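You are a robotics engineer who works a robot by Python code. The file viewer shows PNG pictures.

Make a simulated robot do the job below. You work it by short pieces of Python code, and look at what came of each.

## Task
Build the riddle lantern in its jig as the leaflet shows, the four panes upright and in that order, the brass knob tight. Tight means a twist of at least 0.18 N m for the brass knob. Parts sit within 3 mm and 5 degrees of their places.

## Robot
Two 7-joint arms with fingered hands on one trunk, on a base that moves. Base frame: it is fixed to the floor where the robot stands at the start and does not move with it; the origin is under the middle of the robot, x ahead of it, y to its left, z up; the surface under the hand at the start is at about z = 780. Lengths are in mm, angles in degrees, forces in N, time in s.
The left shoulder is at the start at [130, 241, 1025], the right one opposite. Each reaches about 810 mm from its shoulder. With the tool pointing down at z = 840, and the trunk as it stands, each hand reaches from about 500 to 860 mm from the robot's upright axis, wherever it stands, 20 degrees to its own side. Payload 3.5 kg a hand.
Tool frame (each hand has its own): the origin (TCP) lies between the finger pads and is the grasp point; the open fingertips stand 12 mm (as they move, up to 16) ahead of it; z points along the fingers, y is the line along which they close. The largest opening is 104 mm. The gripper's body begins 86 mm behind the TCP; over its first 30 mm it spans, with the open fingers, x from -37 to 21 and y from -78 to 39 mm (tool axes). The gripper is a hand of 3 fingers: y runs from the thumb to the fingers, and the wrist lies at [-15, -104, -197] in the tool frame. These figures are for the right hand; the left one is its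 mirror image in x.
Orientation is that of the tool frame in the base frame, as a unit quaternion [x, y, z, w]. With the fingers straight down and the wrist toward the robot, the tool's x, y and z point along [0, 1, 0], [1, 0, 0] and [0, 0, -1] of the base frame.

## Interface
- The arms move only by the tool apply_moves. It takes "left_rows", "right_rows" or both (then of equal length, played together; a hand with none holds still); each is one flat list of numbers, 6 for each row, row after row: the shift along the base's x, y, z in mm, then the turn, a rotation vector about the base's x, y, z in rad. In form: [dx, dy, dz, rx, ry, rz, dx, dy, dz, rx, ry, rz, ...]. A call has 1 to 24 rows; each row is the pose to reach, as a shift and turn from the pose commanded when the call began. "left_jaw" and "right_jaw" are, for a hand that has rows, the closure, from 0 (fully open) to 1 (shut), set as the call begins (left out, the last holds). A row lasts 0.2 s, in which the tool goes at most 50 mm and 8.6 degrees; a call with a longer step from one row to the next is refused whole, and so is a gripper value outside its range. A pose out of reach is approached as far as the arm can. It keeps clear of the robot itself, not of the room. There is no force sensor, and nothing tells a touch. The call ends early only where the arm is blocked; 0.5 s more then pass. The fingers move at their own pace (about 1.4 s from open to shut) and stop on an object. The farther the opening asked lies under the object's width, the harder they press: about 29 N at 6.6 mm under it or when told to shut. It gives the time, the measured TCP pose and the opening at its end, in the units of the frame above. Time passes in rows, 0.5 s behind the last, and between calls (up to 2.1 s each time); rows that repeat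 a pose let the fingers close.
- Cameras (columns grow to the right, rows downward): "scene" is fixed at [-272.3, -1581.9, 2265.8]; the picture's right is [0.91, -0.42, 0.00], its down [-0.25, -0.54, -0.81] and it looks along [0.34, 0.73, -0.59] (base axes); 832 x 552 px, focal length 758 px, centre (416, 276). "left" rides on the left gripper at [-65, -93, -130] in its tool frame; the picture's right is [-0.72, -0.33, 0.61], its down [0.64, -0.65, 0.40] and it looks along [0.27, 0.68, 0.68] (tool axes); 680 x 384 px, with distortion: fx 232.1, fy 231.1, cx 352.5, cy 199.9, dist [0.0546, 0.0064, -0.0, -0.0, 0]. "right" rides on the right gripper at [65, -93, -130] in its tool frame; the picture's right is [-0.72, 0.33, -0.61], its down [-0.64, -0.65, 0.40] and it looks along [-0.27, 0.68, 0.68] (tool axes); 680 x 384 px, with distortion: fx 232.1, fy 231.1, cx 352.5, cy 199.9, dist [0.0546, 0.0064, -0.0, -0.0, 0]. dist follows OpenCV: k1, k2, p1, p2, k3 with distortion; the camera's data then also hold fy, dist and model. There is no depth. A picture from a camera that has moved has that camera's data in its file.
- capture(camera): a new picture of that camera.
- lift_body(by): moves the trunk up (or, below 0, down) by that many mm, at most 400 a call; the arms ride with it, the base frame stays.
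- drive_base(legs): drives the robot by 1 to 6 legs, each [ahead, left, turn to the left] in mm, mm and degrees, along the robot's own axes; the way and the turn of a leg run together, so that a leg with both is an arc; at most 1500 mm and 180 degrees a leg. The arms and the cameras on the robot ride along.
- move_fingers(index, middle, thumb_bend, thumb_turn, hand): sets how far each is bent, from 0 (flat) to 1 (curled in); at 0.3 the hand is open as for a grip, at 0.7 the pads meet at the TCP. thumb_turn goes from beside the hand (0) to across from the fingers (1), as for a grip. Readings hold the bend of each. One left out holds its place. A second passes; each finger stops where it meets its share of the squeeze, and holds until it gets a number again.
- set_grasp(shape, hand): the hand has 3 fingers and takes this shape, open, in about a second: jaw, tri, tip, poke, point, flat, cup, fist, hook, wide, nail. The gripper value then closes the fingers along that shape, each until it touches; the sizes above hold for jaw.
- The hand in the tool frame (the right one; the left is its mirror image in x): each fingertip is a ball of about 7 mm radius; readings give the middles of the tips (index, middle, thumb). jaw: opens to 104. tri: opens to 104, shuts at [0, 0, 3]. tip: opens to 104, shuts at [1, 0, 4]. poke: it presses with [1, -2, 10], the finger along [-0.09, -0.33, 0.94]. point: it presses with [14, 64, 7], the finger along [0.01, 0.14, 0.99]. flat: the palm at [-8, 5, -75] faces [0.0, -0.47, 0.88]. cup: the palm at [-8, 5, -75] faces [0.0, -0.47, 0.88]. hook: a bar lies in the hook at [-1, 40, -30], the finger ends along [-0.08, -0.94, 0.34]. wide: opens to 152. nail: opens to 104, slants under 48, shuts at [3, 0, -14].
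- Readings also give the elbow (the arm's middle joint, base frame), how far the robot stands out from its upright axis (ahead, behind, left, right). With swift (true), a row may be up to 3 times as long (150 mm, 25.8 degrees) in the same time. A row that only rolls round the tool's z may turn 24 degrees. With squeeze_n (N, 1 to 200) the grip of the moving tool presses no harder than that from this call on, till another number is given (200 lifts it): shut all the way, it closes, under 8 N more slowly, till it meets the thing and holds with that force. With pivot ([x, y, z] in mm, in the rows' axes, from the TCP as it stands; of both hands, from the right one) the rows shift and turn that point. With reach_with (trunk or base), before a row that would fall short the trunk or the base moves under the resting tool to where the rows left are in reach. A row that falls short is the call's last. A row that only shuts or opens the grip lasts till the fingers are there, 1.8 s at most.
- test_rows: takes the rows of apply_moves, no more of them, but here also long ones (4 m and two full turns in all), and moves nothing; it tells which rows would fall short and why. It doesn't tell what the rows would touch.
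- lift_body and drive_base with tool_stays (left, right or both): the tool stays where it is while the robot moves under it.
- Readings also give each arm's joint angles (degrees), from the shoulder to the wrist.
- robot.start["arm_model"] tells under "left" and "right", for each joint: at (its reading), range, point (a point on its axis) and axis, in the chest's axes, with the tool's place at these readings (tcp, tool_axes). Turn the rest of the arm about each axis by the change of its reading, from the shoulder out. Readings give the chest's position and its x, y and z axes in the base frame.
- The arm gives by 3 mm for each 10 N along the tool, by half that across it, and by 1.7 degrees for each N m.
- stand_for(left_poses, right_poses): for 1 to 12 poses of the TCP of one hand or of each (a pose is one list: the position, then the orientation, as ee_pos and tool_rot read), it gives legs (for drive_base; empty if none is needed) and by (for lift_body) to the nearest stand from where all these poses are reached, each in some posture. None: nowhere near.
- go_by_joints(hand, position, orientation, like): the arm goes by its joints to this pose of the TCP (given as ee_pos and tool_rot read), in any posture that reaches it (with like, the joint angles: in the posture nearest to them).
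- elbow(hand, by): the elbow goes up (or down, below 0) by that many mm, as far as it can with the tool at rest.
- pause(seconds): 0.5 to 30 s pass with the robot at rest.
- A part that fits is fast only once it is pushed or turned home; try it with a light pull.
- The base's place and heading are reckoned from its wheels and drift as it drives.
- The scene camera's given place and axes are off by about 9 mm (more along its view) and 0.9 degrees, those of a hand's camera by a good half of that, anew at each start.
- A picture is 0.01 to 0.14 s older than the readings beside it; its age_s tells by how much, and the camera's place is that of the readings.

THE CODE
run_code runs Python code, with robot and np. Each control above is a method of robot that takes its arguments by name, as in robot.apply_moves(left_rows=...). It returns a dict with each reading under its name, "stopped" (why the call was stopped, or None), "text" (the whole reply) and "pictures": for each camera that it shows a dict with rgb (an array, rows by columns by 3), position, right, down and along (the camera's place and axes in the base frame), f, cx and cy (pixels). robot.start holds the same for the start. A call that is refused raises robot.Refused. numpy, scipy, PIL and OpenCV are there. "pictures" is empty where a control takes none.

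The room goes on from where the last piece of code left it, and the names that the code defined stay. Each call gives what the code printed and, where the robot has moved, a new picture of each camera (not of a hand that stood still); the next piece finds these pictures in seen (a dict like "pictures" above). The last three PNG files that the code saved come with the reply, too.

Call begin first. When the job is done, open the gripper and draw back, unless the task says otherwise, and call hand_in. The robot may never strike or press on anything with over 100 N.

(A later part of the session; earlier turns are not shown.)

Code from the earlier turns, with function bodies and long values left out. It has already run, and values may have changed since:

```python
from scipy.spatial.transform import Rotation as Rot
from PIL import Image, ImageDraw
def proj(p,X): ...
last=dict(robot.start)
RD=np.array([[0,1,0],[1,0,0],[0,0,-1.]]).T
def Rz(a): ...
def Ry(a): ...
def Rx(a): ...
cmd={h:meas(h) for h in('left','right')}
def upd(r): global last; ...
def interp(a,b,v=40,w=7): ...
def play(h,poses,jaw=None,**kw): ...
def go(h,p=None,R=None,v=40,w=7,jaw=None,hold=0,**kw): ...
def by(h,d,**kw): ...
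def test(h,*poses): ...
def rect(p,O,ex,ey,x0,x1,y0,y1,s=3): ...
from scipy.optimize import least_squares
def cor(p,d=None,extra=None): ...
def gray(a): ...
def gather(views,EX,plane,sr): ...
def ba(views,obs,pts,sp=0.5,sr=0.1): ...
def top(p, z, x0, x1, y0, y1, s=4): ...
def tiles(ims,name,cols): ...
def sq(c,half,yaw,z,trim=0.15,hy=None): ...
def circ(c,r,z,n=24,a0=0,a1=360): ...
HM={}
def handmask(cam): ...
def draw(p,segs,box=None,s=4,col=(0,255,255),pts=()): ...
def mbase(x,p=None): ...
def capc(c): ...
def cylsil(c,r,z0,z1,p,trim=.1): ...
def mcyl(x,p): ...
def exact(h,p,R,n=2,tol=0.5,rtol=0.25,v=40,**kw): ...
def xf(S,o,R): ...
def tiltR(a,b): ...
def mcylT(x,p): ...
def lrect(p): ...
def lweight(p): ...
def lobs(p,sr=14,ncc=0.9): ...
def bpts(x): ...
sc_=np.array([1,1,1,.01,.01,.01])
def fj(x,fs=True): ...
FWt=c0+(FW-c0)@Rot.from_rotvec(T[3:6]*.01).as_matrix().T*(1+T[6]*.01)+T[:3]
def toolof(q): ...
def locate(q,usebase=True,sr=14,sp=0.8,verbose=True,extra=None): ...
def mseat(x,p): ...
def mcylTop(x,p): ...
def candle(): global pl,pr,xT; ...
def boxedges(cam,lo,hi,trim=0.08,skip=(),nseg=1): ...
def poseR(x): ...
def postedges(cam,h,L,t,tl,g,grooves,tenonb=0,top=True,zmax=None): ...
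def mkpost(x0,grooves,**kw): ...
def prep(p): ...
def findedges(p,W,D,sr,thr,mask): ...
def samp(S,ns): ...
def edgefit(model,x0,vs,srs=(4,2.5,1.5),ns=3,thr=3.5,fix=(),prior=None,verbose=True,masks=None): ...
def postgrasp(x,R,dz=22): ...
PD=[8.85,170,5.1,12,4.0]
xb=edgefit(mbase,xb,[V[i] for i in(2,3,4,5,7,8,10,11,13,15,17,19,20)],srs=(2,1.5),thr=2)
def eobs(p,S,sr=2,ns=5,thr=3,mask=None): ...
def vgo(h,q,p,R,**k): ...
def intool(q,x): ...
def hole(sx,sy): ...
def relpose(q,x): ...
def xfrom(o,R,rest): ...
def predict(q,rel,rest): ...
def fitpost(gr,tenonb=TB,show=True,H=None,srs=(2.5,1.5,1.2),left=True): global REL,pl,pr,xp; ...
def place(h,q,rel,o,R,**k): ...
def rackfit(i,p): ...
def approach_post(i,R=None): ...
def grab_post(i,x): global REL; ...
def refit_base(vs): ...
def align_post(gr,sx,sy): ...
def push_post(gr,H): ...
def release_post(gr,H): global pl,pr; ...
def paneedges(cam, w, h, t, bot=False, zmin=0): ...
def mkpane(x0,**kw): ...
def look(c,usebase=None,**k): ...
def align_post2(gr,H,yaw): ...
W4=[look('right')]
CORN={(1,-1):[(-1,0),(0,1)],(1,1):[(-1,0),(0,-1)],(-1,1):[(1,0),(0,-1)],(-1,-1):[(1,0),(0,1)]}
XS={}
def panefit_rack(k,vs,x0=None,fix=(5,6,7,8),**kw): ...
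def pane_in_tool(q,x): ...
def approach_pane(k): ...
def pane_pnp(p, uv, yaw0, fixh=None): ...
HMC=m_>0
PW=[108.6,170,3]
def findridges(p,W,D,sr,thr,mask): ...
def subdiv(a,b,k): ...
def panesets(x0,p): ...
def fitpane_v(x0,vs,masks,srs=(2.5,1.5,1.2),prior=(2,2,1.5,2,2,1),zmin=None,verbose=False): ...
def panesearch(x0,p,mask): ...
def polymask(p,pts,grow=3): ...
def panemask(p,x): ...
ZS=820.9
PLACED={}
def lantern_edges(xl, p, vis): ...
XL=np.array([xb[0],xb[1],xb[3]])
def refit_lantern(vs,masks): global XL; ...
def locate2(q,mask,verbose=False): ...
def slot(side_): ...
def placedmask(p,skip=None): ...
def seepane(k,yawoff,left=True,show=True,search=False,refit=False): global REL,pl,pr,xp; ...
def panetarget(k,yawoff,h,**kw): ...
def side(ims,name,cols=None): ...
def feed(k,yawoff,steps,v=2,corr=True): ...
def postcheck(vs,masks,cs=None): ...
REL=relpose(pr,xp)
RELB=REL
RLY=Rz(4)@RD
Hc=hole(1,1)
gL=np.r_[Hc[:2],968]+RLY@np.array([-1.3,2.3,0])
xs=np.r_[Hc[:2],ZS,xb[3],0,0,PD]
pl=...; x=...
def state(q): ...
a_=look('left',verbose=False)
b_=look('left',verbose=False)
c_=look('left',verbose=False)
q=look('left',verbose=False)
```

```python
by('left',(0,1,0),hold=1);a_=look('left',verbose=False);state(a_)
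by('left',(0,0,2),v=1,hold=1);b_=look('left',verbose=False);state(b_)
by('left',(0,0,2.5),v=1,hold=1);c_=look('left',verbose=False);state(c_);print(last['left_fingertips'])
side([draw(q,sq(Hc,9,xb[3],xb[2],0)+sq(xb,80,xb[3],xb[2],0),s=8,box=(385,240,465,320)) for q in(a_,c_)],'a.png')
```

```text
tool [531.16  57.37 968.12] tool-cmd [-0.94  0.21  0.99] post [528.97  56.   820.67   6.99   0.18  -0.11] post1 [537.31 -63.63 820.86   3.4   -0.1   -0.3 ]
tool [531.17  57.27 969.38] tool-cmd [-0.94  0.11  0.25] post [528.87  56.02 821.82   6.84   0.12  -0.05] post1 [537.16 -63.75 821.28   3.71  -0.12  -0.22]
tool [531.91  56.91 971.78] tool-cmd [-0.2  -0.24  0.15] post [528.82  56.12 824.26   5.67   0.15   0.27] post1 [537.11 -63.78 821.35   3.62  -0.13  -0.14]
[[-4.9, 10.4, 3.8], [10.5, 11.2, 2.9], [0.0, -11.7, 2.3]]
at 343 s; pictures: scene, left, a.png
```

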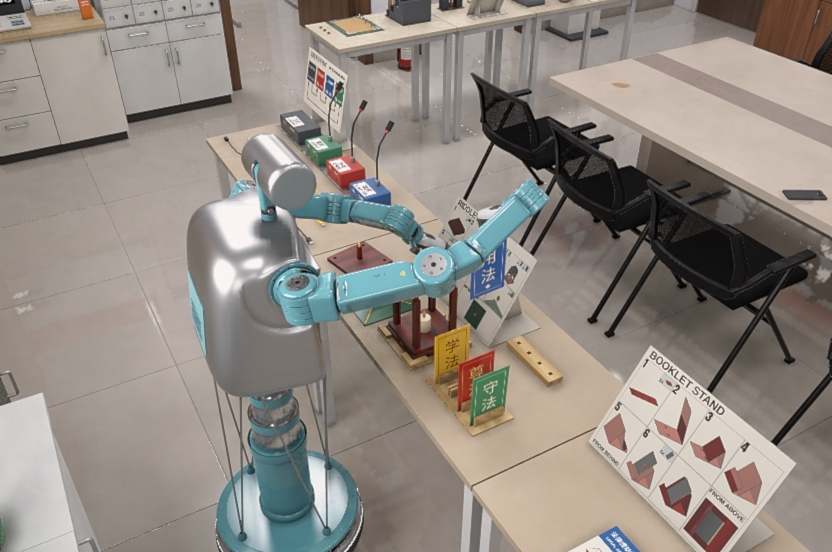

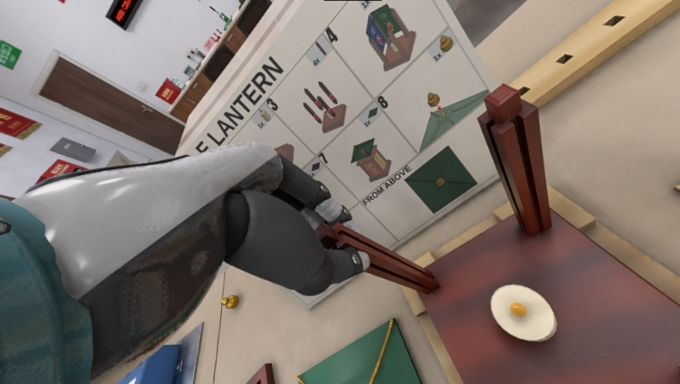

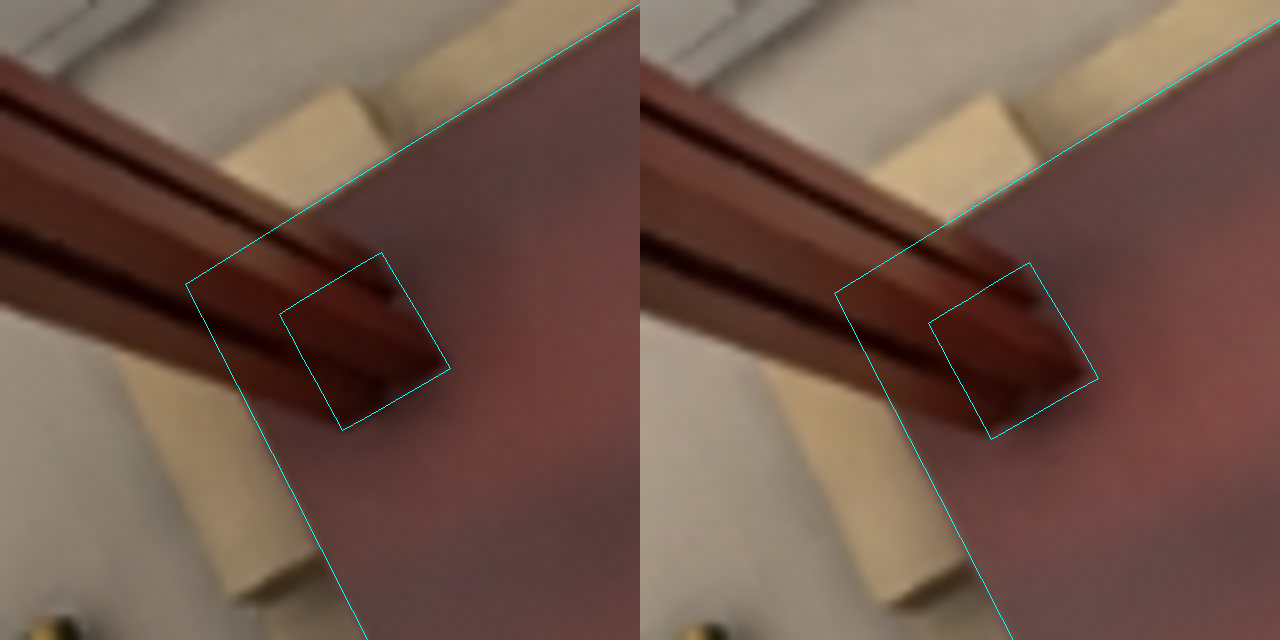

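```python
go('left',R=Rz(-2)@cmd['left'][1],w=1,hold=1);q=look('left',verbose=False);state(q)
by('left',(0,0,-5.5),v=1.5,hold=1);q=look('left',verbose=False);state(q)
go('left',jaw=0.5,hold=2);by('left',(0,0,20),v=7);by('left',(0,0,50),v=20,hold=1);q=look('left',verbose=False);state(q)
RV=Rz(-30)@Rx(-20)@Ry(-15)@RD
go('left',(480,150,1080),v=30);go('left',(440,230,1060),RV,v=25,hold=1)
go('right',(520,-60,1200),v=30,hold=1)
pr=look('right');pl=look('left');REL=RELB
x0=predict(pr,REL,PW);xp=fitpane_v(x0,[pr],[HMC],verbose=True);REL=relpose(pr,xp)
print(refit_lantern([pl,pr],[HM['left']|panemask(pl,xp),HMC|panemask(pr,xp)]))
o=postcheck([pl,pr,q],[HM['left']|panemask(pl,xp),HMC|panemask(pr,xp),HM['left']])
side([draw(p,sum([mkpost(x,CORN[c])(x,p) for c,x in o.items()],[]),s=4) for p in(pr,pl)],'a.png')
```

```text
tool [530.96  56.76 971.72] tool-cmd [-1.14 -0.39  0.09] post [528.63  56.21 824.34   4.06   0.24  -0.08] post1 [537.07 -63.69 821.08   3.71  -0.04  -0.06]
tool [531.82  57.6  968.04] tool-cmd [-0.28  0.45  1.91] post [528.67  56.25 821.55   3.71  -0.34  -0.22] post1 [536.88 -63.67 820.95   3.66  -0.02   0.08]
tool [ 531.17   57.68 1037.31] tool-cmd [-0.93  0.53  1.18] post [527.87  57.07 821.05   4.04  -0.    -0.15] post1 [537.13 -63.1  821.13   4.2   -0.12  -0.19]
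right loc n 24 E [-0.2  -0.33  0.75] [-0.02 -0.1  -0.08] tool [ 519.38  -60.87 1200.48] cmd [ 520.  -60. 1200.]
left loc n 48 E [ 0.06 -0.02 -0.02] [-0.03 -0.04 -0.05] tool [ 438.86  229.14 1061.05] cmd [ 440.  230. 1060.]
panefit [ 523.83  -64.03 1218.16    6.36    0.37   -1.16] [42, 40] inl (75, 82) [0.1  0.21 0.3  0.13 0.05 0.06]
[472.82  -7.57   4.4 ]
(1, -1) foot [-0.08 -0.3  -0.25] yaw 0.11 tilt [-0.04  0.06]
(1, 1) foot [-0.22  0.45 -0.31] yaw -0.28 tilt [ 0.01 -0.02]
(-1, 1) foot [-0.07 -0.09 -0.17] yaw -0.40 tilt [0.08 0.04]
(-1, -1) foot [-0.08 -0.12 -0.19] yaw 0.20 tilt [-0.09  0.01]
at 354 s; pictures: scene, right, left, a.png
```

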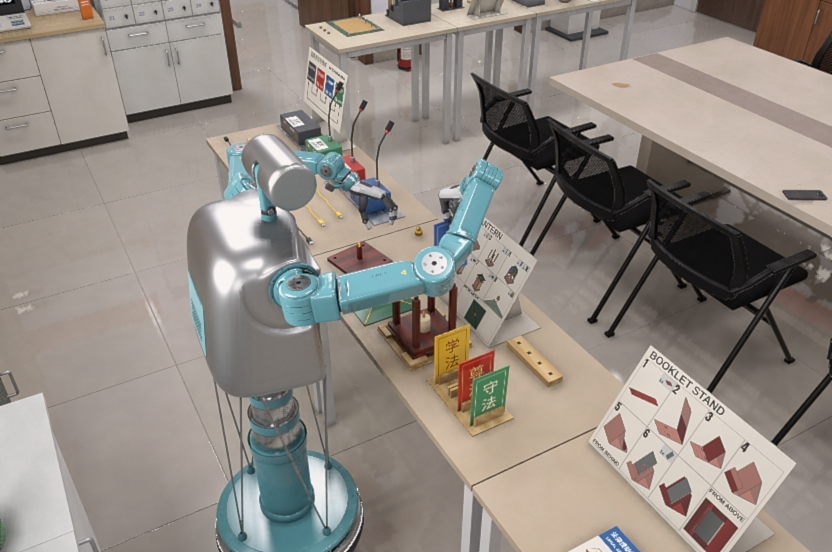

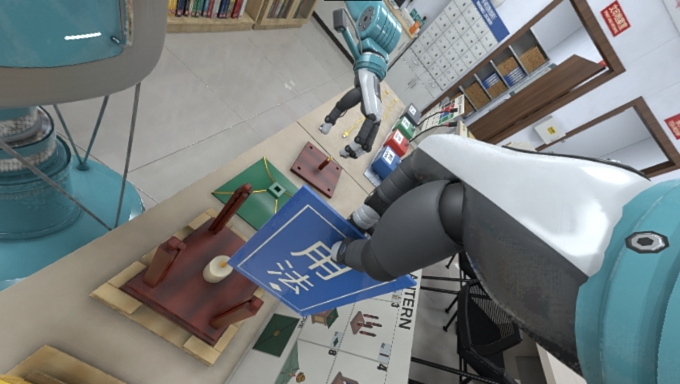

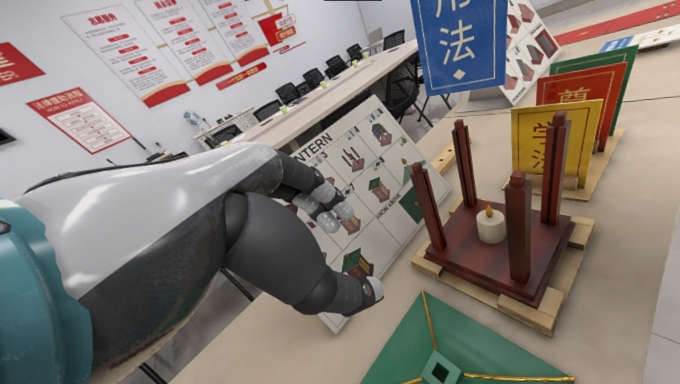

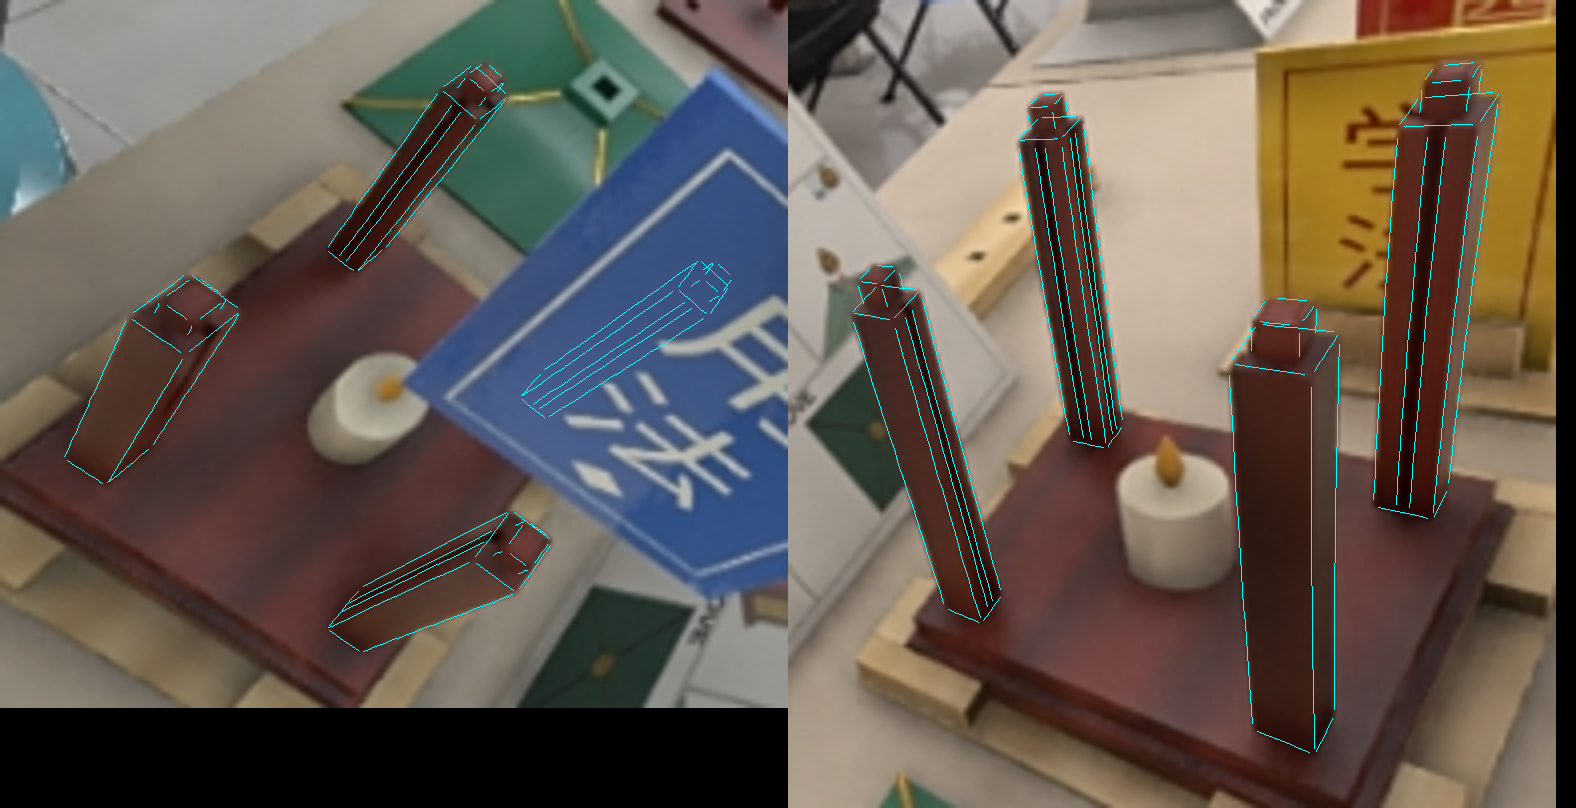

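```python
ims=[]
for q_,c,z in((c_,(1,-1),ZS+170),(W4[0],(-1,1),ZS+170),(W4[1],(-1,1),ZS+170),(pr,(1,-1),ZS+170)):
    x=o[c] if q_ is pr else XS[c];R_=poseR(x);O=x[:3]+R_@[0,0,170]
    im=Image.fromarray(rect(q_,O,-R_[:,1],-R_[:,0],-14,14,-14,14,15));d=ImageDraw.Draw(im)
    for v in(-9,-5,-2,2,5,9): d.line([((v+14)*15,0),((v+14)*15,60)],fill=(0,255,255));d.line([(0,(v+14)*15),(60,(v+14)*15)],fill=(0,255,255));d.line([((v+14)*15,360),((v+14)*15,420)],fill=(0,255,255));d.line([(360,(v+14)*15),(420,(v+14)*15)],fill=(0,255,255))
    ims.append(im)
side(ims,'a.png',2)
xp=fitpane_v(xp,[pr,pl],[HMC,HM['left']],verbose=True)
for GAM in(1.5,2.0,2.4):
    edgefit(mkpane(xp,bot=True),xp,[pr,pl],srs=(1.2,),fix=(0,1,2,3,4,5),thr=3,masks=[HMC,HM['left']],prior=[1,1,1,1,1,1,2,2,.5])
GAM=2.0
```

```text
panefit [ 523.74  -64.46 1218.66    6.45    0.43   -1.1 ] [42, 40, 30, 28] inl (131, 140) [0.09 0.09 0.08 0.07 0.04 0.05]
fit [ 523.74  -64.46 1218.66    6.45    0.43   -1.1   108.71  169.83    2.77] n [42, 31] med 0.12 sd [0.13 0.12 0.13]
fit [ 523.74  -64.46 1218.66    6.45    0.43   -1.1   108.78  169.88    2.74] n [42, 30] med 0.13 sd [0.14 0.12 0.13]
fit [ 523.74  -64.46 1218.66    6.45    0.43   -1.1   108.82  169.92    2.71] n [42, 30] med 0.13 sd [0.15 0.12 0.14]
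at 354 s; pictures: a.png
```

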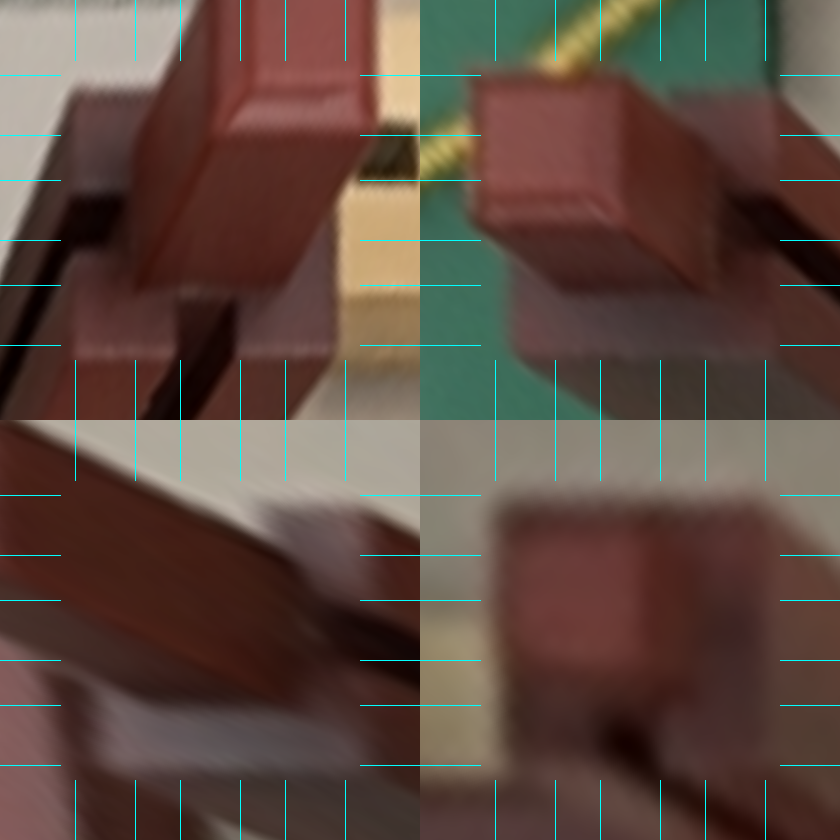

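```python
PW=[108.8,170,3];HW=54.4
SL={'B':(0,(1,1),(-1,1)),'Y':(0,(1,-1),(-1,-1)),'G':(-90,(1,-1),(1,1)),'R':(-90,(-1,-1),(-1,1))}  # yaw offset, post at +x, post at -x of the pane
PO={c:o[c].copy() for c in CORN}
def lantern_edges2(p,skip=()):
    S=[]
    for c,x in PO.items():
        if c in skip: continue
        S+=mkpost(x,CORN[c] if not PLACED else [])(x,p)
    return S+sum([subdiv(a,b,4) for a,b in sq(XL,xb[7],XL[2],xb[2],.03)],[])
def locate3(q,mask,skip=()):
    raw=q['raw'];lo=lobs(q,14);E=np.zeros(6)
    if len(lo)<4: lo=lo[:0]
    for it,sr in enumerate((2.5,1.5,1.2)):
        qq=cor(raw,None,E*sc_);qq['raw']=raw;W,D=samp(lantern_edges2(qq,skip),3);ok,e,nn,gm=findedges(qq,W,D,sr,2.5,mask);w=np.clip(gm/15,.35,1)
        def f(E):
            c=cor(raw,None,E*sc_);r=[(((proj(c,W)-e)*nn).sum(1)*w)[ok]/.3]
            if len(lo): r.append((proj(c,FWt[lo[:,0].astype(int)])-lo[:,1:]).ravel()/.15)
            r=np.concatenate(r);return np.r_[np.sign(r)*1.2*np.sqrt(np.log1p((r/1.2)**2)),E[:3]/.9,E[3:]*.01/np.radians(.12)]
        E=least_squares(f,E,max_nfev=25).x
    c=cor(raw,None,E*sc_);c['raw']=raw;c['T']=toolof(c);c['nlo']=len(lo);return c
def see2(k,show=True,search=False,quiet=False):
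    global pr,pl,REL,xp
    yo,cA,cB=SL[k]
    q=capc('right');q['T']=toolof(q);x0=predict(q,REL,PW)
    pr=locate3(q,HMC|panemask(q,x0)|placedmask(q),(cA,cB));x0=predict(pr,REL,PW)
    if search: x0=panesearch(x0,pr,HMC)
    q=capc('left');pl=locate3(q,HM['left']|panemask(q,x0)|placedmask(q),(cA,cB));vs=[pr,pl];ms=[HMC,HM['left']]
    xp=fitpane_v(x0,vs,ms,zmin=ZS+183 if x0[2]-170<ZS+170 else None);REL=relpose(pr,xp)
    Rs=Rz(XL[2]+yo);out=[];pf=[];mv=[]
    for s,c in((1,cA),(-1,cB)):
        x1=see2.last.get(c,PO[c]);gr=CORN[c] if not PLACED else []
        x=edgefit(mkpost(x1,gr),x1,vs,fix=(0,1,2,6,7,8,9,10),srs=(2.5,1.5,1.2),thr=2,masks=[m|polymask(p,xp[:3]+np.array([[HW,0,0],[HW,0,-170],[-HW,0,-170],[-HW,0,0]])@poseR(xp).T,1) for p,m in zip(vs,ms)],prior=[1,1,1,.6,1.5,1.5,1,1,1,1,1],verbose=False)
        see2.last[c]=x;pf.append((x,gr));corner=xp[:3]+poseR(xp)@[s*HW,0,-170]
        h=min(170,corner[2]-x[2]);u=np.round(Rz(yo)@[-s,0,0]);g=x[:3]+poseR(x)@(u*5.0+[0,0,h]);d=(corner-g)@Rs
        out.append([-s*d[0],d[1],corner[2]-(x[2]+170)]);mv.append(((x[:3]+poseR(x)@[0,0,170]-PO[c][:3]-poseR(PO[c])@[0,0,170])@Rs)[:2])
    see2.c=np.array(out);see2.top=(xp[:3]-slot(k))@Rs;see2.mv=np.array(mv);Rl=Rs.T@poseR(xp);see2.rot=np.degrees(Rot.from_matrix(Rl).as_rotvec())
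    if not quiet: print('A(gap,y,z)',see2.c[0],'B',see2.c[1],'posts moved',mv[0],mv[1],'top',see2.top,'rot',see2.rot,'inl',fitpane_v.q,'give %.1f'%(pr['T'][0][2]-cmd['right'][0][2]))
    if show: side([draw(p,xf(panesets(xp,p)[2],xp[:3],poseR(xp))+sum([mkpost(x,g)(x,p) for x,g in pf],[]),s=4) for p in vs],'b.png')
see2.last={}
def pane_to(k,h,dx=0,dy=0,lean=0,dyaw=0,**kw):
    """bottom middle h above the shoulders; lean>0 puts corner A lower"""
    R=Rz(XL[2]+SL[k][0]+dyaw)@Ry(lean);b=slot(k)+Rz(XL[2]+SL[k][0])@[dx,dy,h]
    return place('right',pr,REL,b+R@[0,0,170],R,**kw)
pane_to('B',45,v=20,w=1,hold=1);see2('B')
pane_to('B',22,lean=1.5,v=6,w=1,hold=1);see2('B')
```

```text
A(gap,y,z) [ 0.61  1.46 46.59] B [ 0.74  1.82 45.8 ] posts moved [ 0.44 -0.18] [0.14 0.11] top [ -0.76   0.27 215.94] rot [ 0.46 -0.34  0.09] inl (134, 144) give 0.7
A(gap,y,z) [-0.53 -0.82 20.48] B [ 1.93 -0.5  23.86] posts moved [ 0.66 -0.52] [0.35 0.02] top [  7.13  -0.17 191.84] rot [-0.23  1.85 -0.03] inl (130, 150) give 1.2
at 357 s; pictures: scene, right, b.png
```

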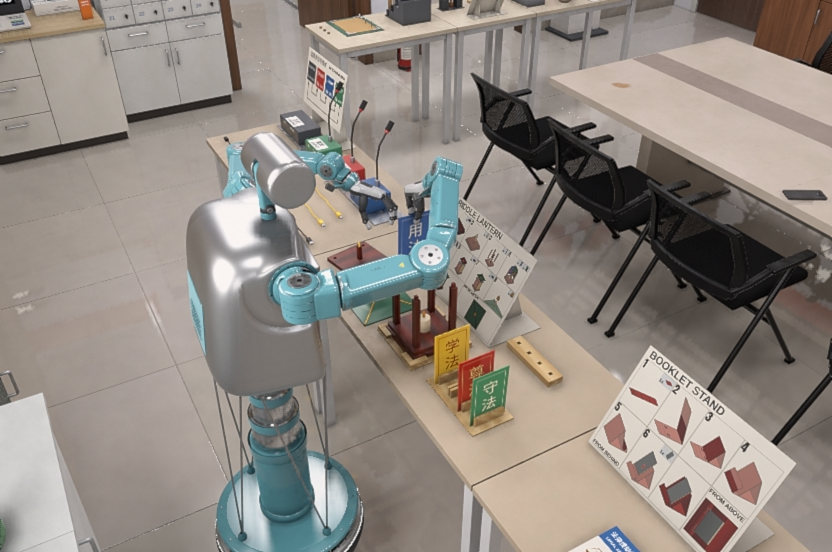

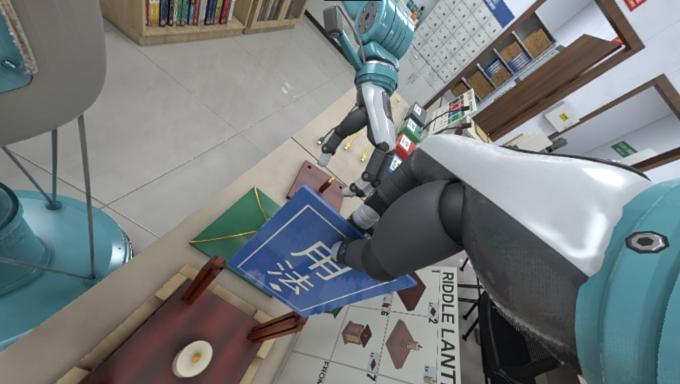

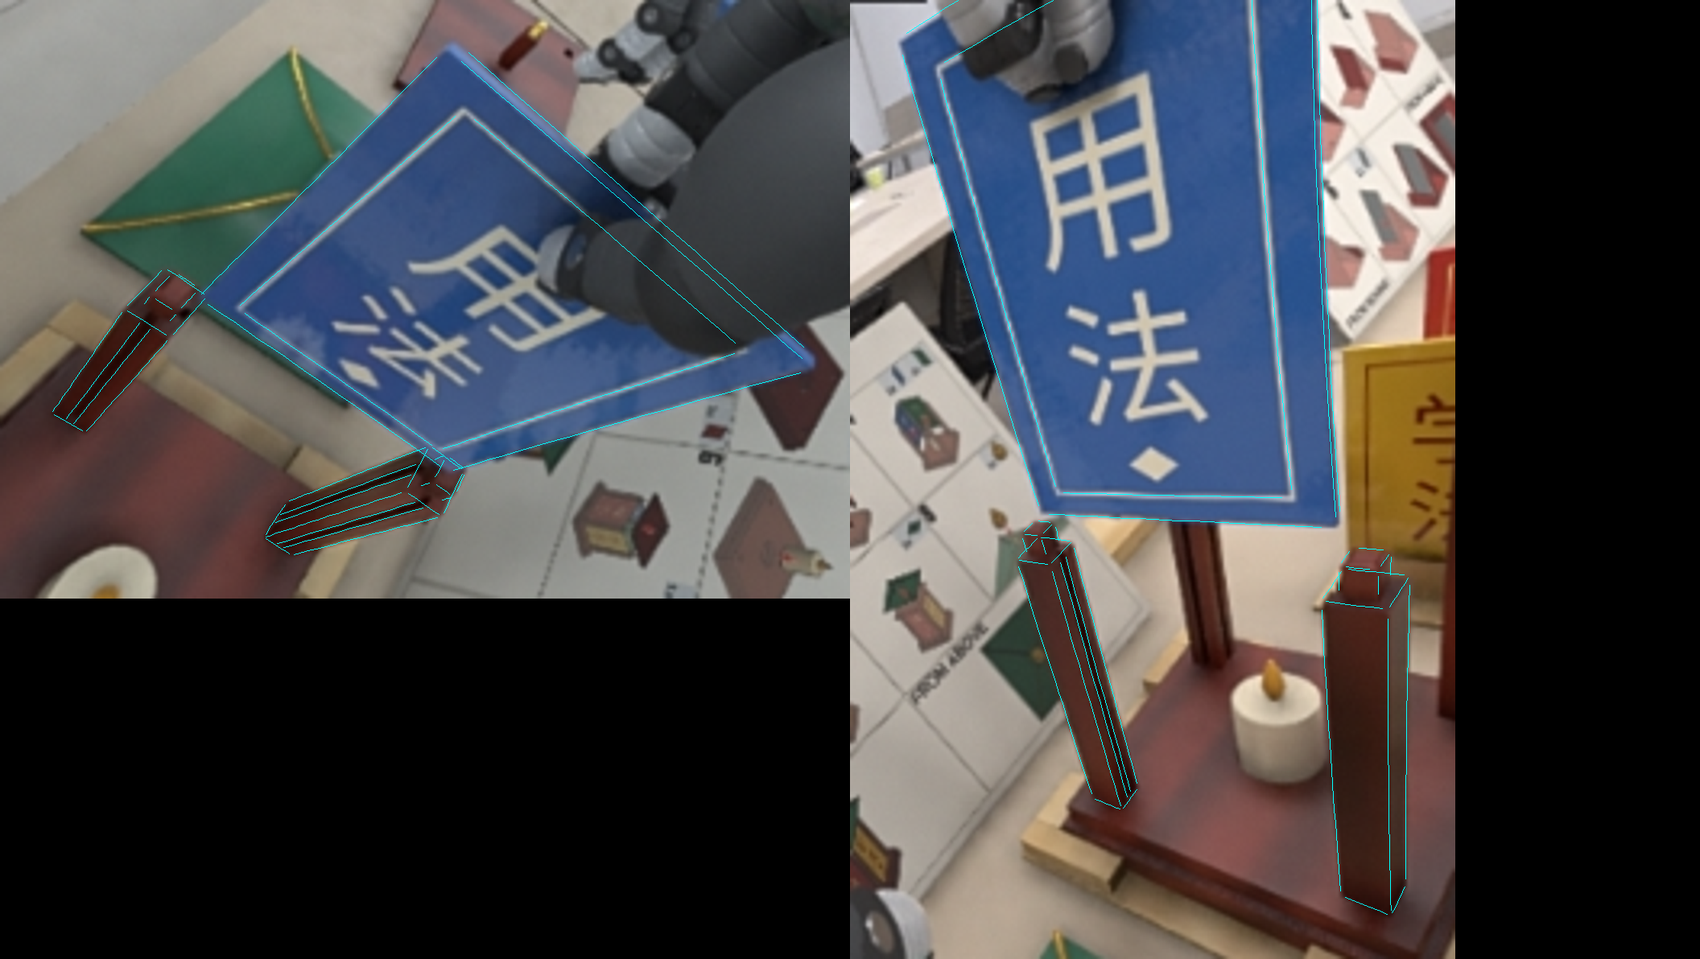

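```python
def adjust(k,dx=0,dyA=0,dyB=0,dz=0,dlean=0,dtilt=0,hop=0,v=2):
    Rs=Rz(XL[2]+SL[k][0]);dR=Rs@Rz(np.degrees((dyA-dyB)/108.8))@Ry(dlean)@Rx(dtilt)@Rs.T
    piv=xp[:3]+poseR(xp)@[0,0,-170];tp=pr['T'][0];d=Rs@[dx,(dyA+dyB)/2,dz]+(piv+dR@(tp-piv)-tp)
    a=cmd['right'];b=(a[0]+d,dR@a[1])
    if hop: mid=(b[0]+[0,0,hop-min(dz,0)],b[1]);path=interp(a,mid,3,1)+interp(mid,b,v,1)
    else: path=interp(a,b,v,.7)
    return play('right',path+[b])
def servo(k,z,gapA=None,gapB=None,tolx=.35,toly=.22,which='AB',n=6,hop=2.5):
    for it in range(n):
        c=see2.c
        ex=(c[0,0]-c[1,0])/2 if gapA is None and gapB is None else (c[0,0]-gapA if gapA is not None else gapB-c[1,0])
        eA,eB=-c[0,1],-c[1,1];ez=z-c[0,2]
        if abs(ex)<tolx and (abs(eA)<toly or 'A' not in which) and (abs(eB)<toly or 'B' not in which) and abs(ez)<.7: return True
        adjust(k,ex*.85,eA*.85,eB*.85,ez,hop=hop);see2(k,show=False)
    return False
ok=servo('B',15,toly=.6,tolx=.4);print(ok)
if ok:
    adjust('B',dz=-11);see2('B')
    ok=servo('B',1.6,gapA=1.15,which='A');print(ok);see2('B')
```

```text
A(gap,y,z) [ 0.73  1.12 13.91] B [ 0.51  1.45 17.25] posts moved [ 0.29 -0.13] [0.15 0.28] top [  5.44   1.94 185.25] rot [-0.18  1.83  0.03] inl (135, 158) give -0.1
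A(gap,y,z) [ 1.01 -1.77 15.97] B [ 0.27 -1.56 19.46] posts moved [ 0.46 -0.3 ] [0.28 0.21] top [  5.58  -1.36 187.38] rot [-0.09  1.91  0.02] inl (141, 155) give 0.7
A(gap,y,z) [ 1.56  1.3  13.97] B [-0.28  1.38 17.61] posts moved [ 0.41 -0.23] [0.24 0.28] top [  5.21   1.72 185.45] rot [-0.09  1.99  0.08] inl (146, 159) give -0.2
A(gap,y,z) [-0.11 -0.62 14.09] B [ 1.38 -1.43 17.67] posts moved [ 0.43 -0.28] [0.28 0.16] top [  6.81  -0.62 185.53] rot [-0.12  1.96  0.58] inl (144, 156) give -1.1
A(gap,y,z) [-0.06  0.32 15.68] B [ 1.22  0.51 19.05] posts moved [ 0.26 -0.08] [0.2  0.17] top [  6.27   1.03 187.03] rot [-0.16  1.85  0.16] inl (140, 159) give -0.8
A(gap,y,z) [ 1.63 -0.12 15.08] B [-0.34 -0.31 18.46] posts moved [ 0.4  -0.27] [0.21 0.23] top [  4.72   0.18 186.44] rot [-0.11  1.85  0.22] inl (143, 162) give -0.5
False
at 364 s; pictures: scene, right
```

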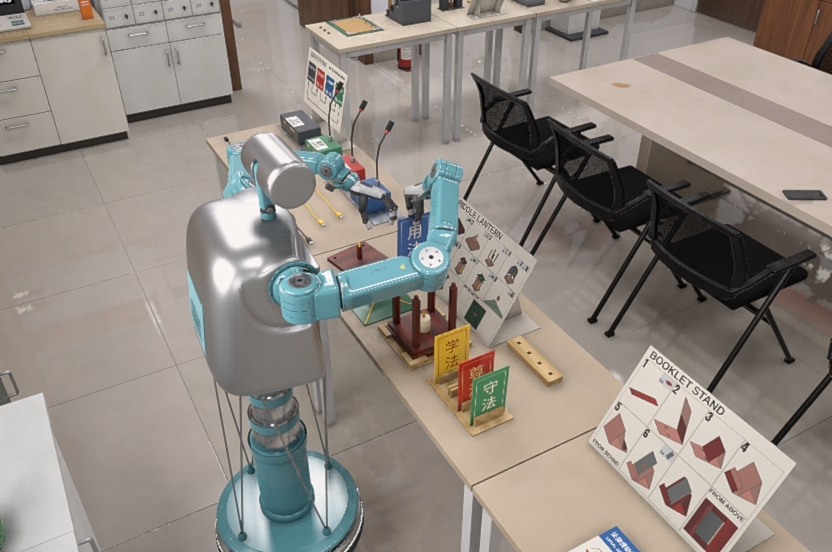

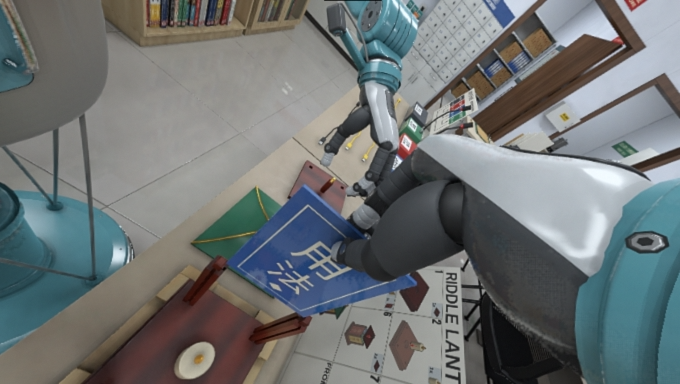

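```python
def quick():
    q=capc('right');q['T']=toolof(q);x0=predict(q,REL,PW);q=locate3(q,HMC|panemask(q,x0));x=predict(q,REL,PW)
    return ((x[:3]+poseR(x)@[0,0,-170])-cmd['right'][0]+[0,0,152])
by('right',(0,0,10),hold=1);print('start',quick())
for i in range(5):
    a=cmd['right'];b=(a[0]+[0,0,2.5],a[1]);play('right',[b,((a[0]+b[0])/2,a[1]),a,a]);print('hop',quick(),last['right_joint angles'])
for i in range(6):
    by('right',(0,.3,0));print('y+.3',quick())
for i in range(6):
    by('right',(0,-.3,0));print('y-.3',quick())
for i in range(8):
    by('right',(0,0,-1));print('z-1',quick())
```

```text
start [-0.17 -4.62 -0.68]
hop [-0.88 -4.35  0.02] [97.7, 9.8, -65.3, 72.1, 108.2, -81.3, -31.2]
hop [ 0.19 -4.69 -0.32] [99.2, 10.2, -67.1, 71.9, 110.2, -80.3, -31.7]
hop [ 0.31 -5.14 -0.2 ] [99.2, 10.3, -67.0, 71.8, 110.1, -80.4, -31.8]
hop [ 0.16 -4.87 -1.22] [99.0, 10.3, -67.0, 71.9, 110.0, -80.3, -31.8]
hop [ 0.67 -3.98  0.17] [99.1, 9.9, -66.9, 71.4, 110.0, -80.5, -31.8]
y+.3 [ 0.7  -4.29  0.1 ]
y+.3 [ 0.71 -4.61  0.12]
y+.3 [ 0.28 -3.75 -0.12]
y+.3 [ 0.33 -4.01 -0.29]
y+.3 [ 0.24 -4.21 -0.22]
y+.3 [ 0.23 -4.54 -0.23]
y-.3 [ 0.24 -4.21 -0.19]
y-.3 [ 0.24 -3.94 -0.21]
y-.3 [ 0.28 -3.65 -0.2 ]
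y-.3 [ 1.28 -3.77 -0.29]
y-.3 [ 0.09 -4.33 -0.72]
y-.3 [ 0.   -4.1  -0.81]
z-1 [ 0.57 -4.34  0.19]
z-1 [ 0.3  -5.29 -0.3 ]
z-1 [-0.59 -4.88 -0.64]
z-1 [-0.5 -4.7 -0.8]
z-1 [-1.04 -4.47 -0.99]
z-1 [ 0.23 -5.16 -0.44]
z-1 [ 0.63 -4.15  0.06]
z-1 [ 0.55 -4.01 -0.76]
at 378 s; pictures: scene
```

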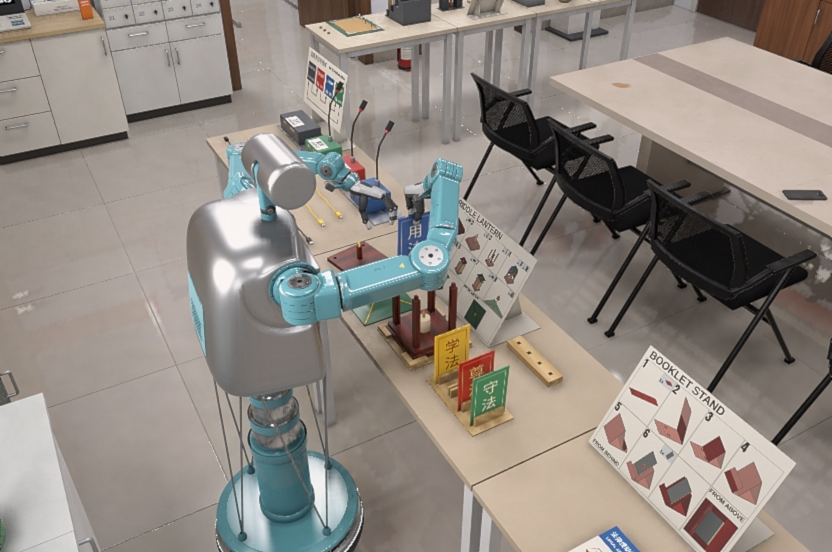

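```python
def centre(k,z,gapA=None,gapB=None,gains=(.7,.5,.35,.3),wob=1.3):
    """average the errors over some fresh aims; ends at corner A height z"""
    for i,g in enumerate(gains):
        c=see2.c
        ex=(c[0,0]-c[1,0])/2 if gapA is None and gapB is None else (c[0,0]-gapA if gapA is not None else gapB-c[1,0])
        ez=z-c[0,2]
        adjust(k,ex*g,-c[0,1]*g,-c[1,1]*g,ez if abs(ez)>1.5 else ez*g,hop=wob);see2(k,show=False)
go('right',jaw=1.0,squeeze_n=25,hold=2);print(last['right_fingertips'])
see2('B',search=True)
pane_to('B',19,lean=1.8,v=4,w=1,hold=1);see2('B')
centre('B',15)
adjust('B',dz=-11);see2('B')
centre('B',2.0,gapA=1.1,gains=(.5,.35,.3))
```

```text
[[5.5, 2.8, 3.5], [-12.8, 4.2, 3.9], [-1.2, -7.6, 2.2]]
search [74, 74, 74, 74, 54, 52] [ 473.38   56.5  1178.38    8.26   -5.73    2.81]
A(gap,y,z) [ 5.35 -9.23 16.  ] B [ -3.58 -16.09  22.77] posts moved [ 0.49 -0.43] [ 0.22 -0.01] top [  5.48   3.45 188.09] rot [-5.37  3.46  3.96] inl (138, 157) give -1.0
A(gap,y,z) [ 5.63 -3.73 17.28] B [-4.14 -1.59 22.32] posts moved [ 0.48 -0.31] [0.17 0.18] top [  3.5    1.23 189.32] rot [-1.33  2.74 -0.96] inl (141, 148) give -0.4
A(gap,y,z) [-1.96 -4.42 16.43] B [ 3.33  1.16 18.73] posts moved [ 0.35 -0.24] [0.17 0.03] top [  6.78   2.03 187.25] rot [-1.28  1.31 -2.66] inl (140, 157) give -0.5
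A(gap,y,z) [-2.12  2.08 15.85] B [ 3.32  3.38 17.23] posts moved [ 0.45 -0.25] [0.31 0.08] top [  5.37   2.18 186.28] rot [ 0.18  0.8  -0.48] inl (150, 157) give -0.8
A(gap,y,z) [-0.85  1.32 16.66] B [ 2.08  2.78 17.93] posts moved [ 0.27 -0.16] [0.1  0.29] top [  3.75   1.75 187.04] rot [ 0.14  0.74 -0.61] inl (146, 158) give 0.4
A(gap,y,z) [-1.26  0.58 14.61] B [ 2.5   1.24 16.04] posts moved [ 0.45 -0.24] [0.26 0.02] top [  4.58   0.25 185.07] rot [ 0.21  0.83 -0.1 ] inl (147, 159) give 0.0
A(gap,y,z) [ 0.14 -1.11  2.66] B [2.09 0.24 4.09] posts moved [ 1.44 -0.21] [ 0.26 -0.04] top [  4.19   1.66 173.1 ] rot [-0.73  0.83 -0.41] inl (148, 166) give -1.0
A(gap,y,z) [ 0.09 -0.86  3.67] B [2.15 0.09 4.87] posts moved [ 1.39 -0.23] [0.2  0.25] top [  3.82   1.76 174.  ] rot [-0.7   0.71 -0.36] inl (150, 167) give 0.3
A(gap,y,z) [0.12 0.19 1.74] B [2.42 0.35 3.13] posts moved [ 1.8  -0.31] [ 0.32 -0.03] top [  4.5    2.14 172.16] rot [-0.66  0.81  0.15] inl (151, 167) give 0.0
A(gap,y,z) [ 0.03 -1.17  1.57] B [1.92 0.65 2.51] posts moved [ 1.14 -0.12] [ 0.24 -0.07] top [  3.24   1.59 171.78] rot [-0.64  0.57 -0.6 ] inl (143, 166) give -0.5
at 389 s; pictures: scene, right, b.png
```

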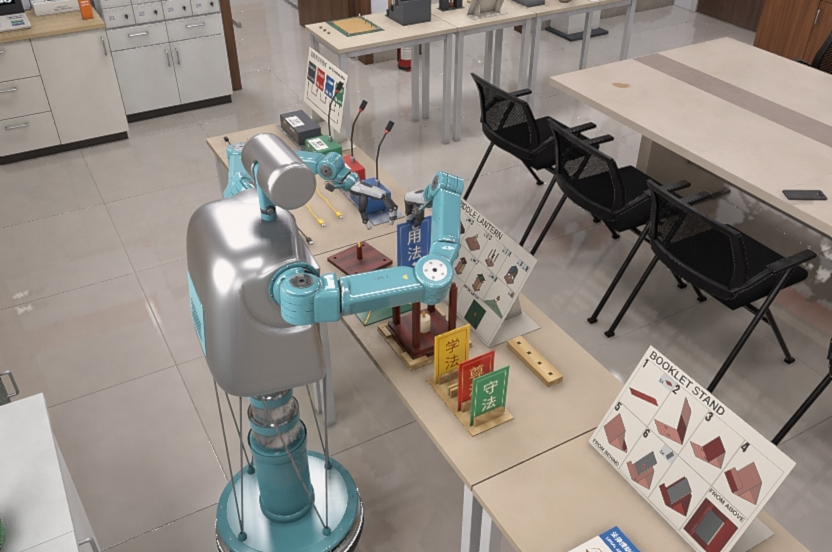

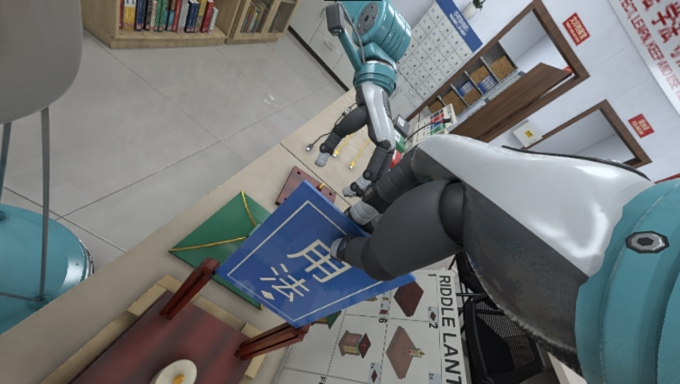

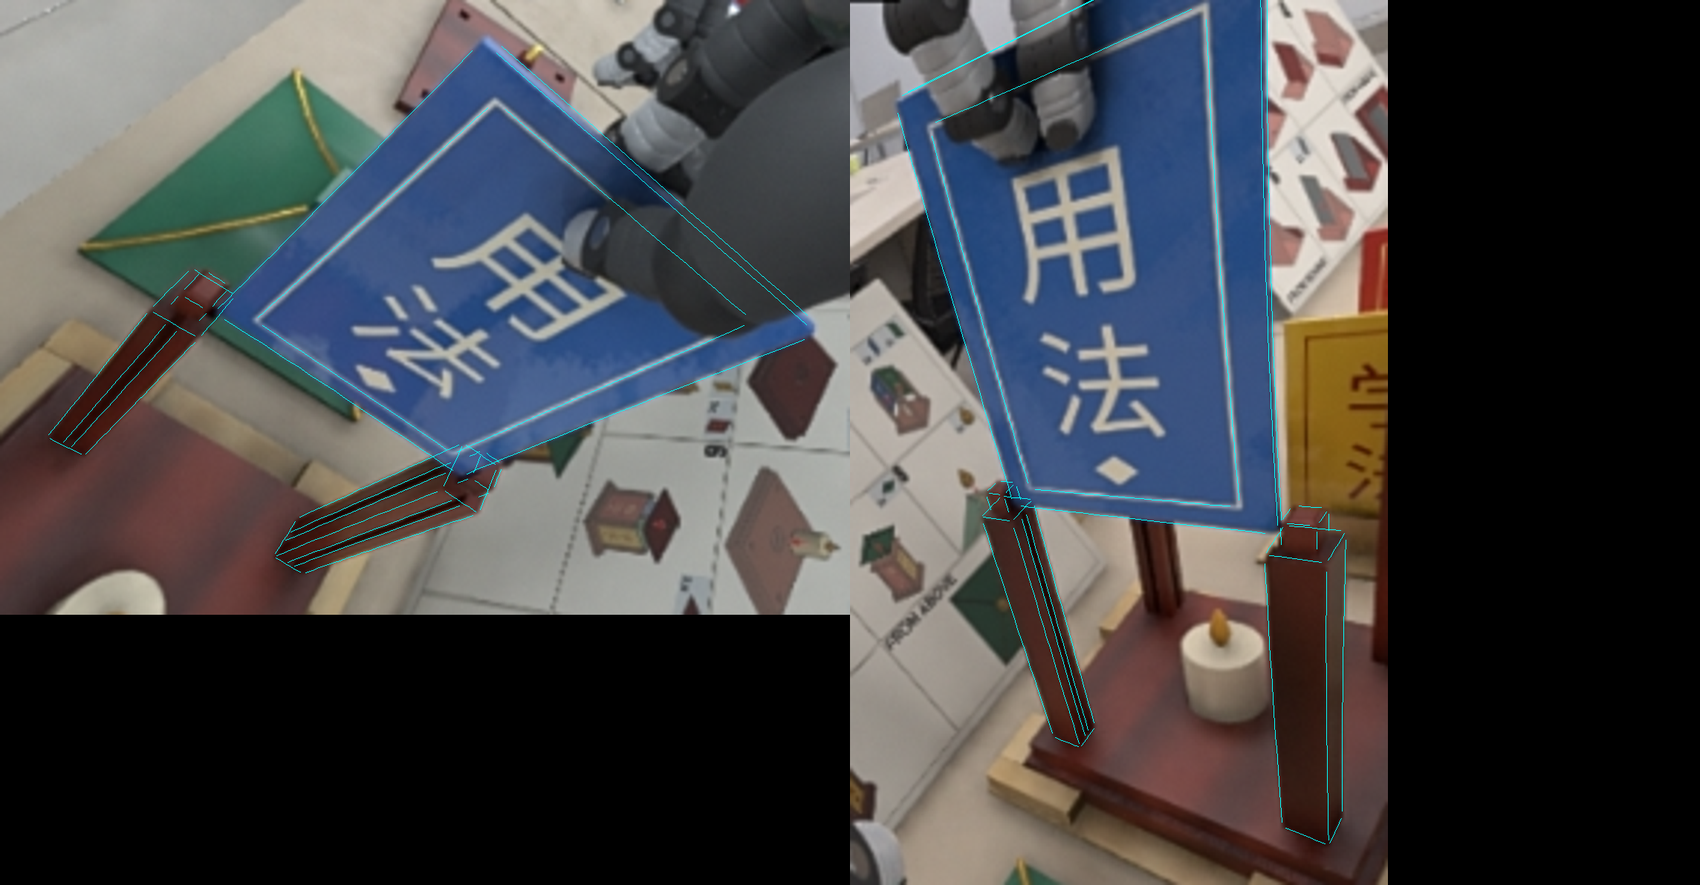

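```python
adjust('B',dx=-1.5,dz=4);adjust('B',dz=25,v=5)
def grip_report():
    global REL
    q=capc('right');q['T']=toolof(q);x=fitpane_v(predict(q,REL,PW),[q],[HMC],srs=(4,2.5,1.2));REL=relpose(q,x)
    print('t',last['clock'],'bottom in tool',REL[0]+REL[1]@[0,0,-170],'top',REL[0],'yaw',round(np.degrees(np.arctan2(REL[1][1,0],-REL[1][0,0])),2),fitpane_v.q,last['right_fingertips'])
for i in range(5):
    upd(robot.pause(seconds=2));grip_report()
```

```text
t 393.8 bottom in tool [ -4.98 -27.16 149.99] top [ -2.5    0.15 -17.79] yaw -2.12 (75, 79) [[6.1, 2.9, 4.1], [-12.0, 2.7, 4.6], [-0.9, -8.6, 1.7]]
t 395.8 bottom in tool [ -5.   -27.16 150.01] top [ -2.5    0.17 -17.76] yaw -2.13 (77, 79) [[6.1, 2.9, 4.1], [-12.0, 2.7, 4.6], [-0.9, -8.6, 1.7]]
t 397.8 bottom in tool [ -4.11 -23.76 150.49] top [ -2.4   -0.69 -17.93] yaw -0.25 (75, 82) [[5.1, 2.5, 4.2], [-9.3, 2.5, 4.8], [-0.9, -8.6, 1.7]]
t 399.8 bottom in tool [ -2.98 -22.9  150.53] top [ -2.02  -0.88 -18.04] yaw 1.15 (79, 83) [[5.7, 2.6, 3.6], [-9.3, 2.5, 4.8], [0.1, -8.7, 2.3]]
t 401.8 bottom in tool [ -6.49 -20.79 150.84] top [ -2.02  -0.99 -17.94] yaw -4.78 (79, 83) [[6.3, 2.6, 3.7], [-12.9, 1.6, 2.6], [0.1, -8.7, 2.3]]
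at 402 s; pictures: scene, right
```

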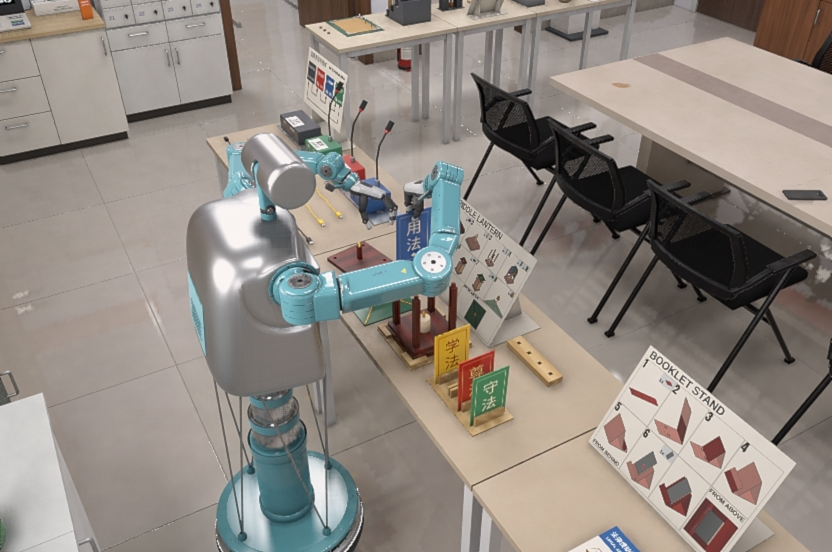

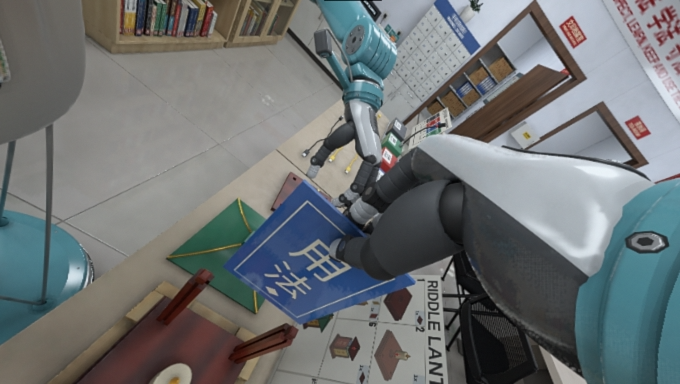

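```python
go('right',squeeze_n=13,hold=2);print(last['right_fingertips'])
q=capc('right');q['T']=toolof(q);REL=relpose(q,panesearch(predict(q,REL,PW),q,HMC))
for i in range(6):
    upd(robot.pause(seconds=2));grip_report()
```

```text
[[5.7, 2.4, 3.1], [-10.1, 2.3, 3.4], [0.1, -11.2, 2.9]]
search [78, 77, 77, 77, 77, 77] [ 469.6    49.25 1191.81    5.76    6.03    0.68]
t 404.9 bottom in tool [ -4.77 -11.27 152.24] top [ -2.42  -3.49 -17.56] yaw -0.83 (76, 81) [[5.7, 2.4, 3.1], [-11.8, 2.0, 4.2], [0.1, -11.2, 2.9]]
t 406.9 bottom in tool [ -6.65 -14.   152.14] top [ -1.78  -1.79 -17.35] yaw -3.54 (59, 74) [[7.0, 3.2, 3.3], [-12.3, 3.0, 4.0], [-0.4, -10.1, 2.0]]
t 408.9 bottom in tool [ -3.34 -18.36 151.33] top [ -2.48  -1.42 -17.82] yaw -2.32 (79, 82) [[7.0, 3.2, 3.3], [-12.4, 3.3, 2.7], [0.3, -9.7, 3.0]]
t 410.9 bottom in tool [ -2.72 -17.48 151.41] top [ -2.5   -1.45 -17.83] yaw -2.25 (78, 81) [[7.0, 3.2, 3.3], [-12.4, 3.3, 2.7], [0.3, -9.7, 3.0]]
t 412.9 bottom in tool [ -2.72 -17.46 151.43] top [ -2.5   -1.44 -17.81] yaw -2.26 (77, 81) [[7.0, 3.2, 3.3], [-12.4, 3.3, 2.7], [0.3, -9.7, 3.0]]
t 414.9 bottom in tool [ -2.72 -17.48 151.41] top [ -2.5   -1.45 -17.83] yaw -2.25 (77, 81) [[7.0, 3.2, 3.3], [-12.4, 3.3, 2.7], [0.3, -9.7, 3.0]]
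at 415 s; pictures: scene
```

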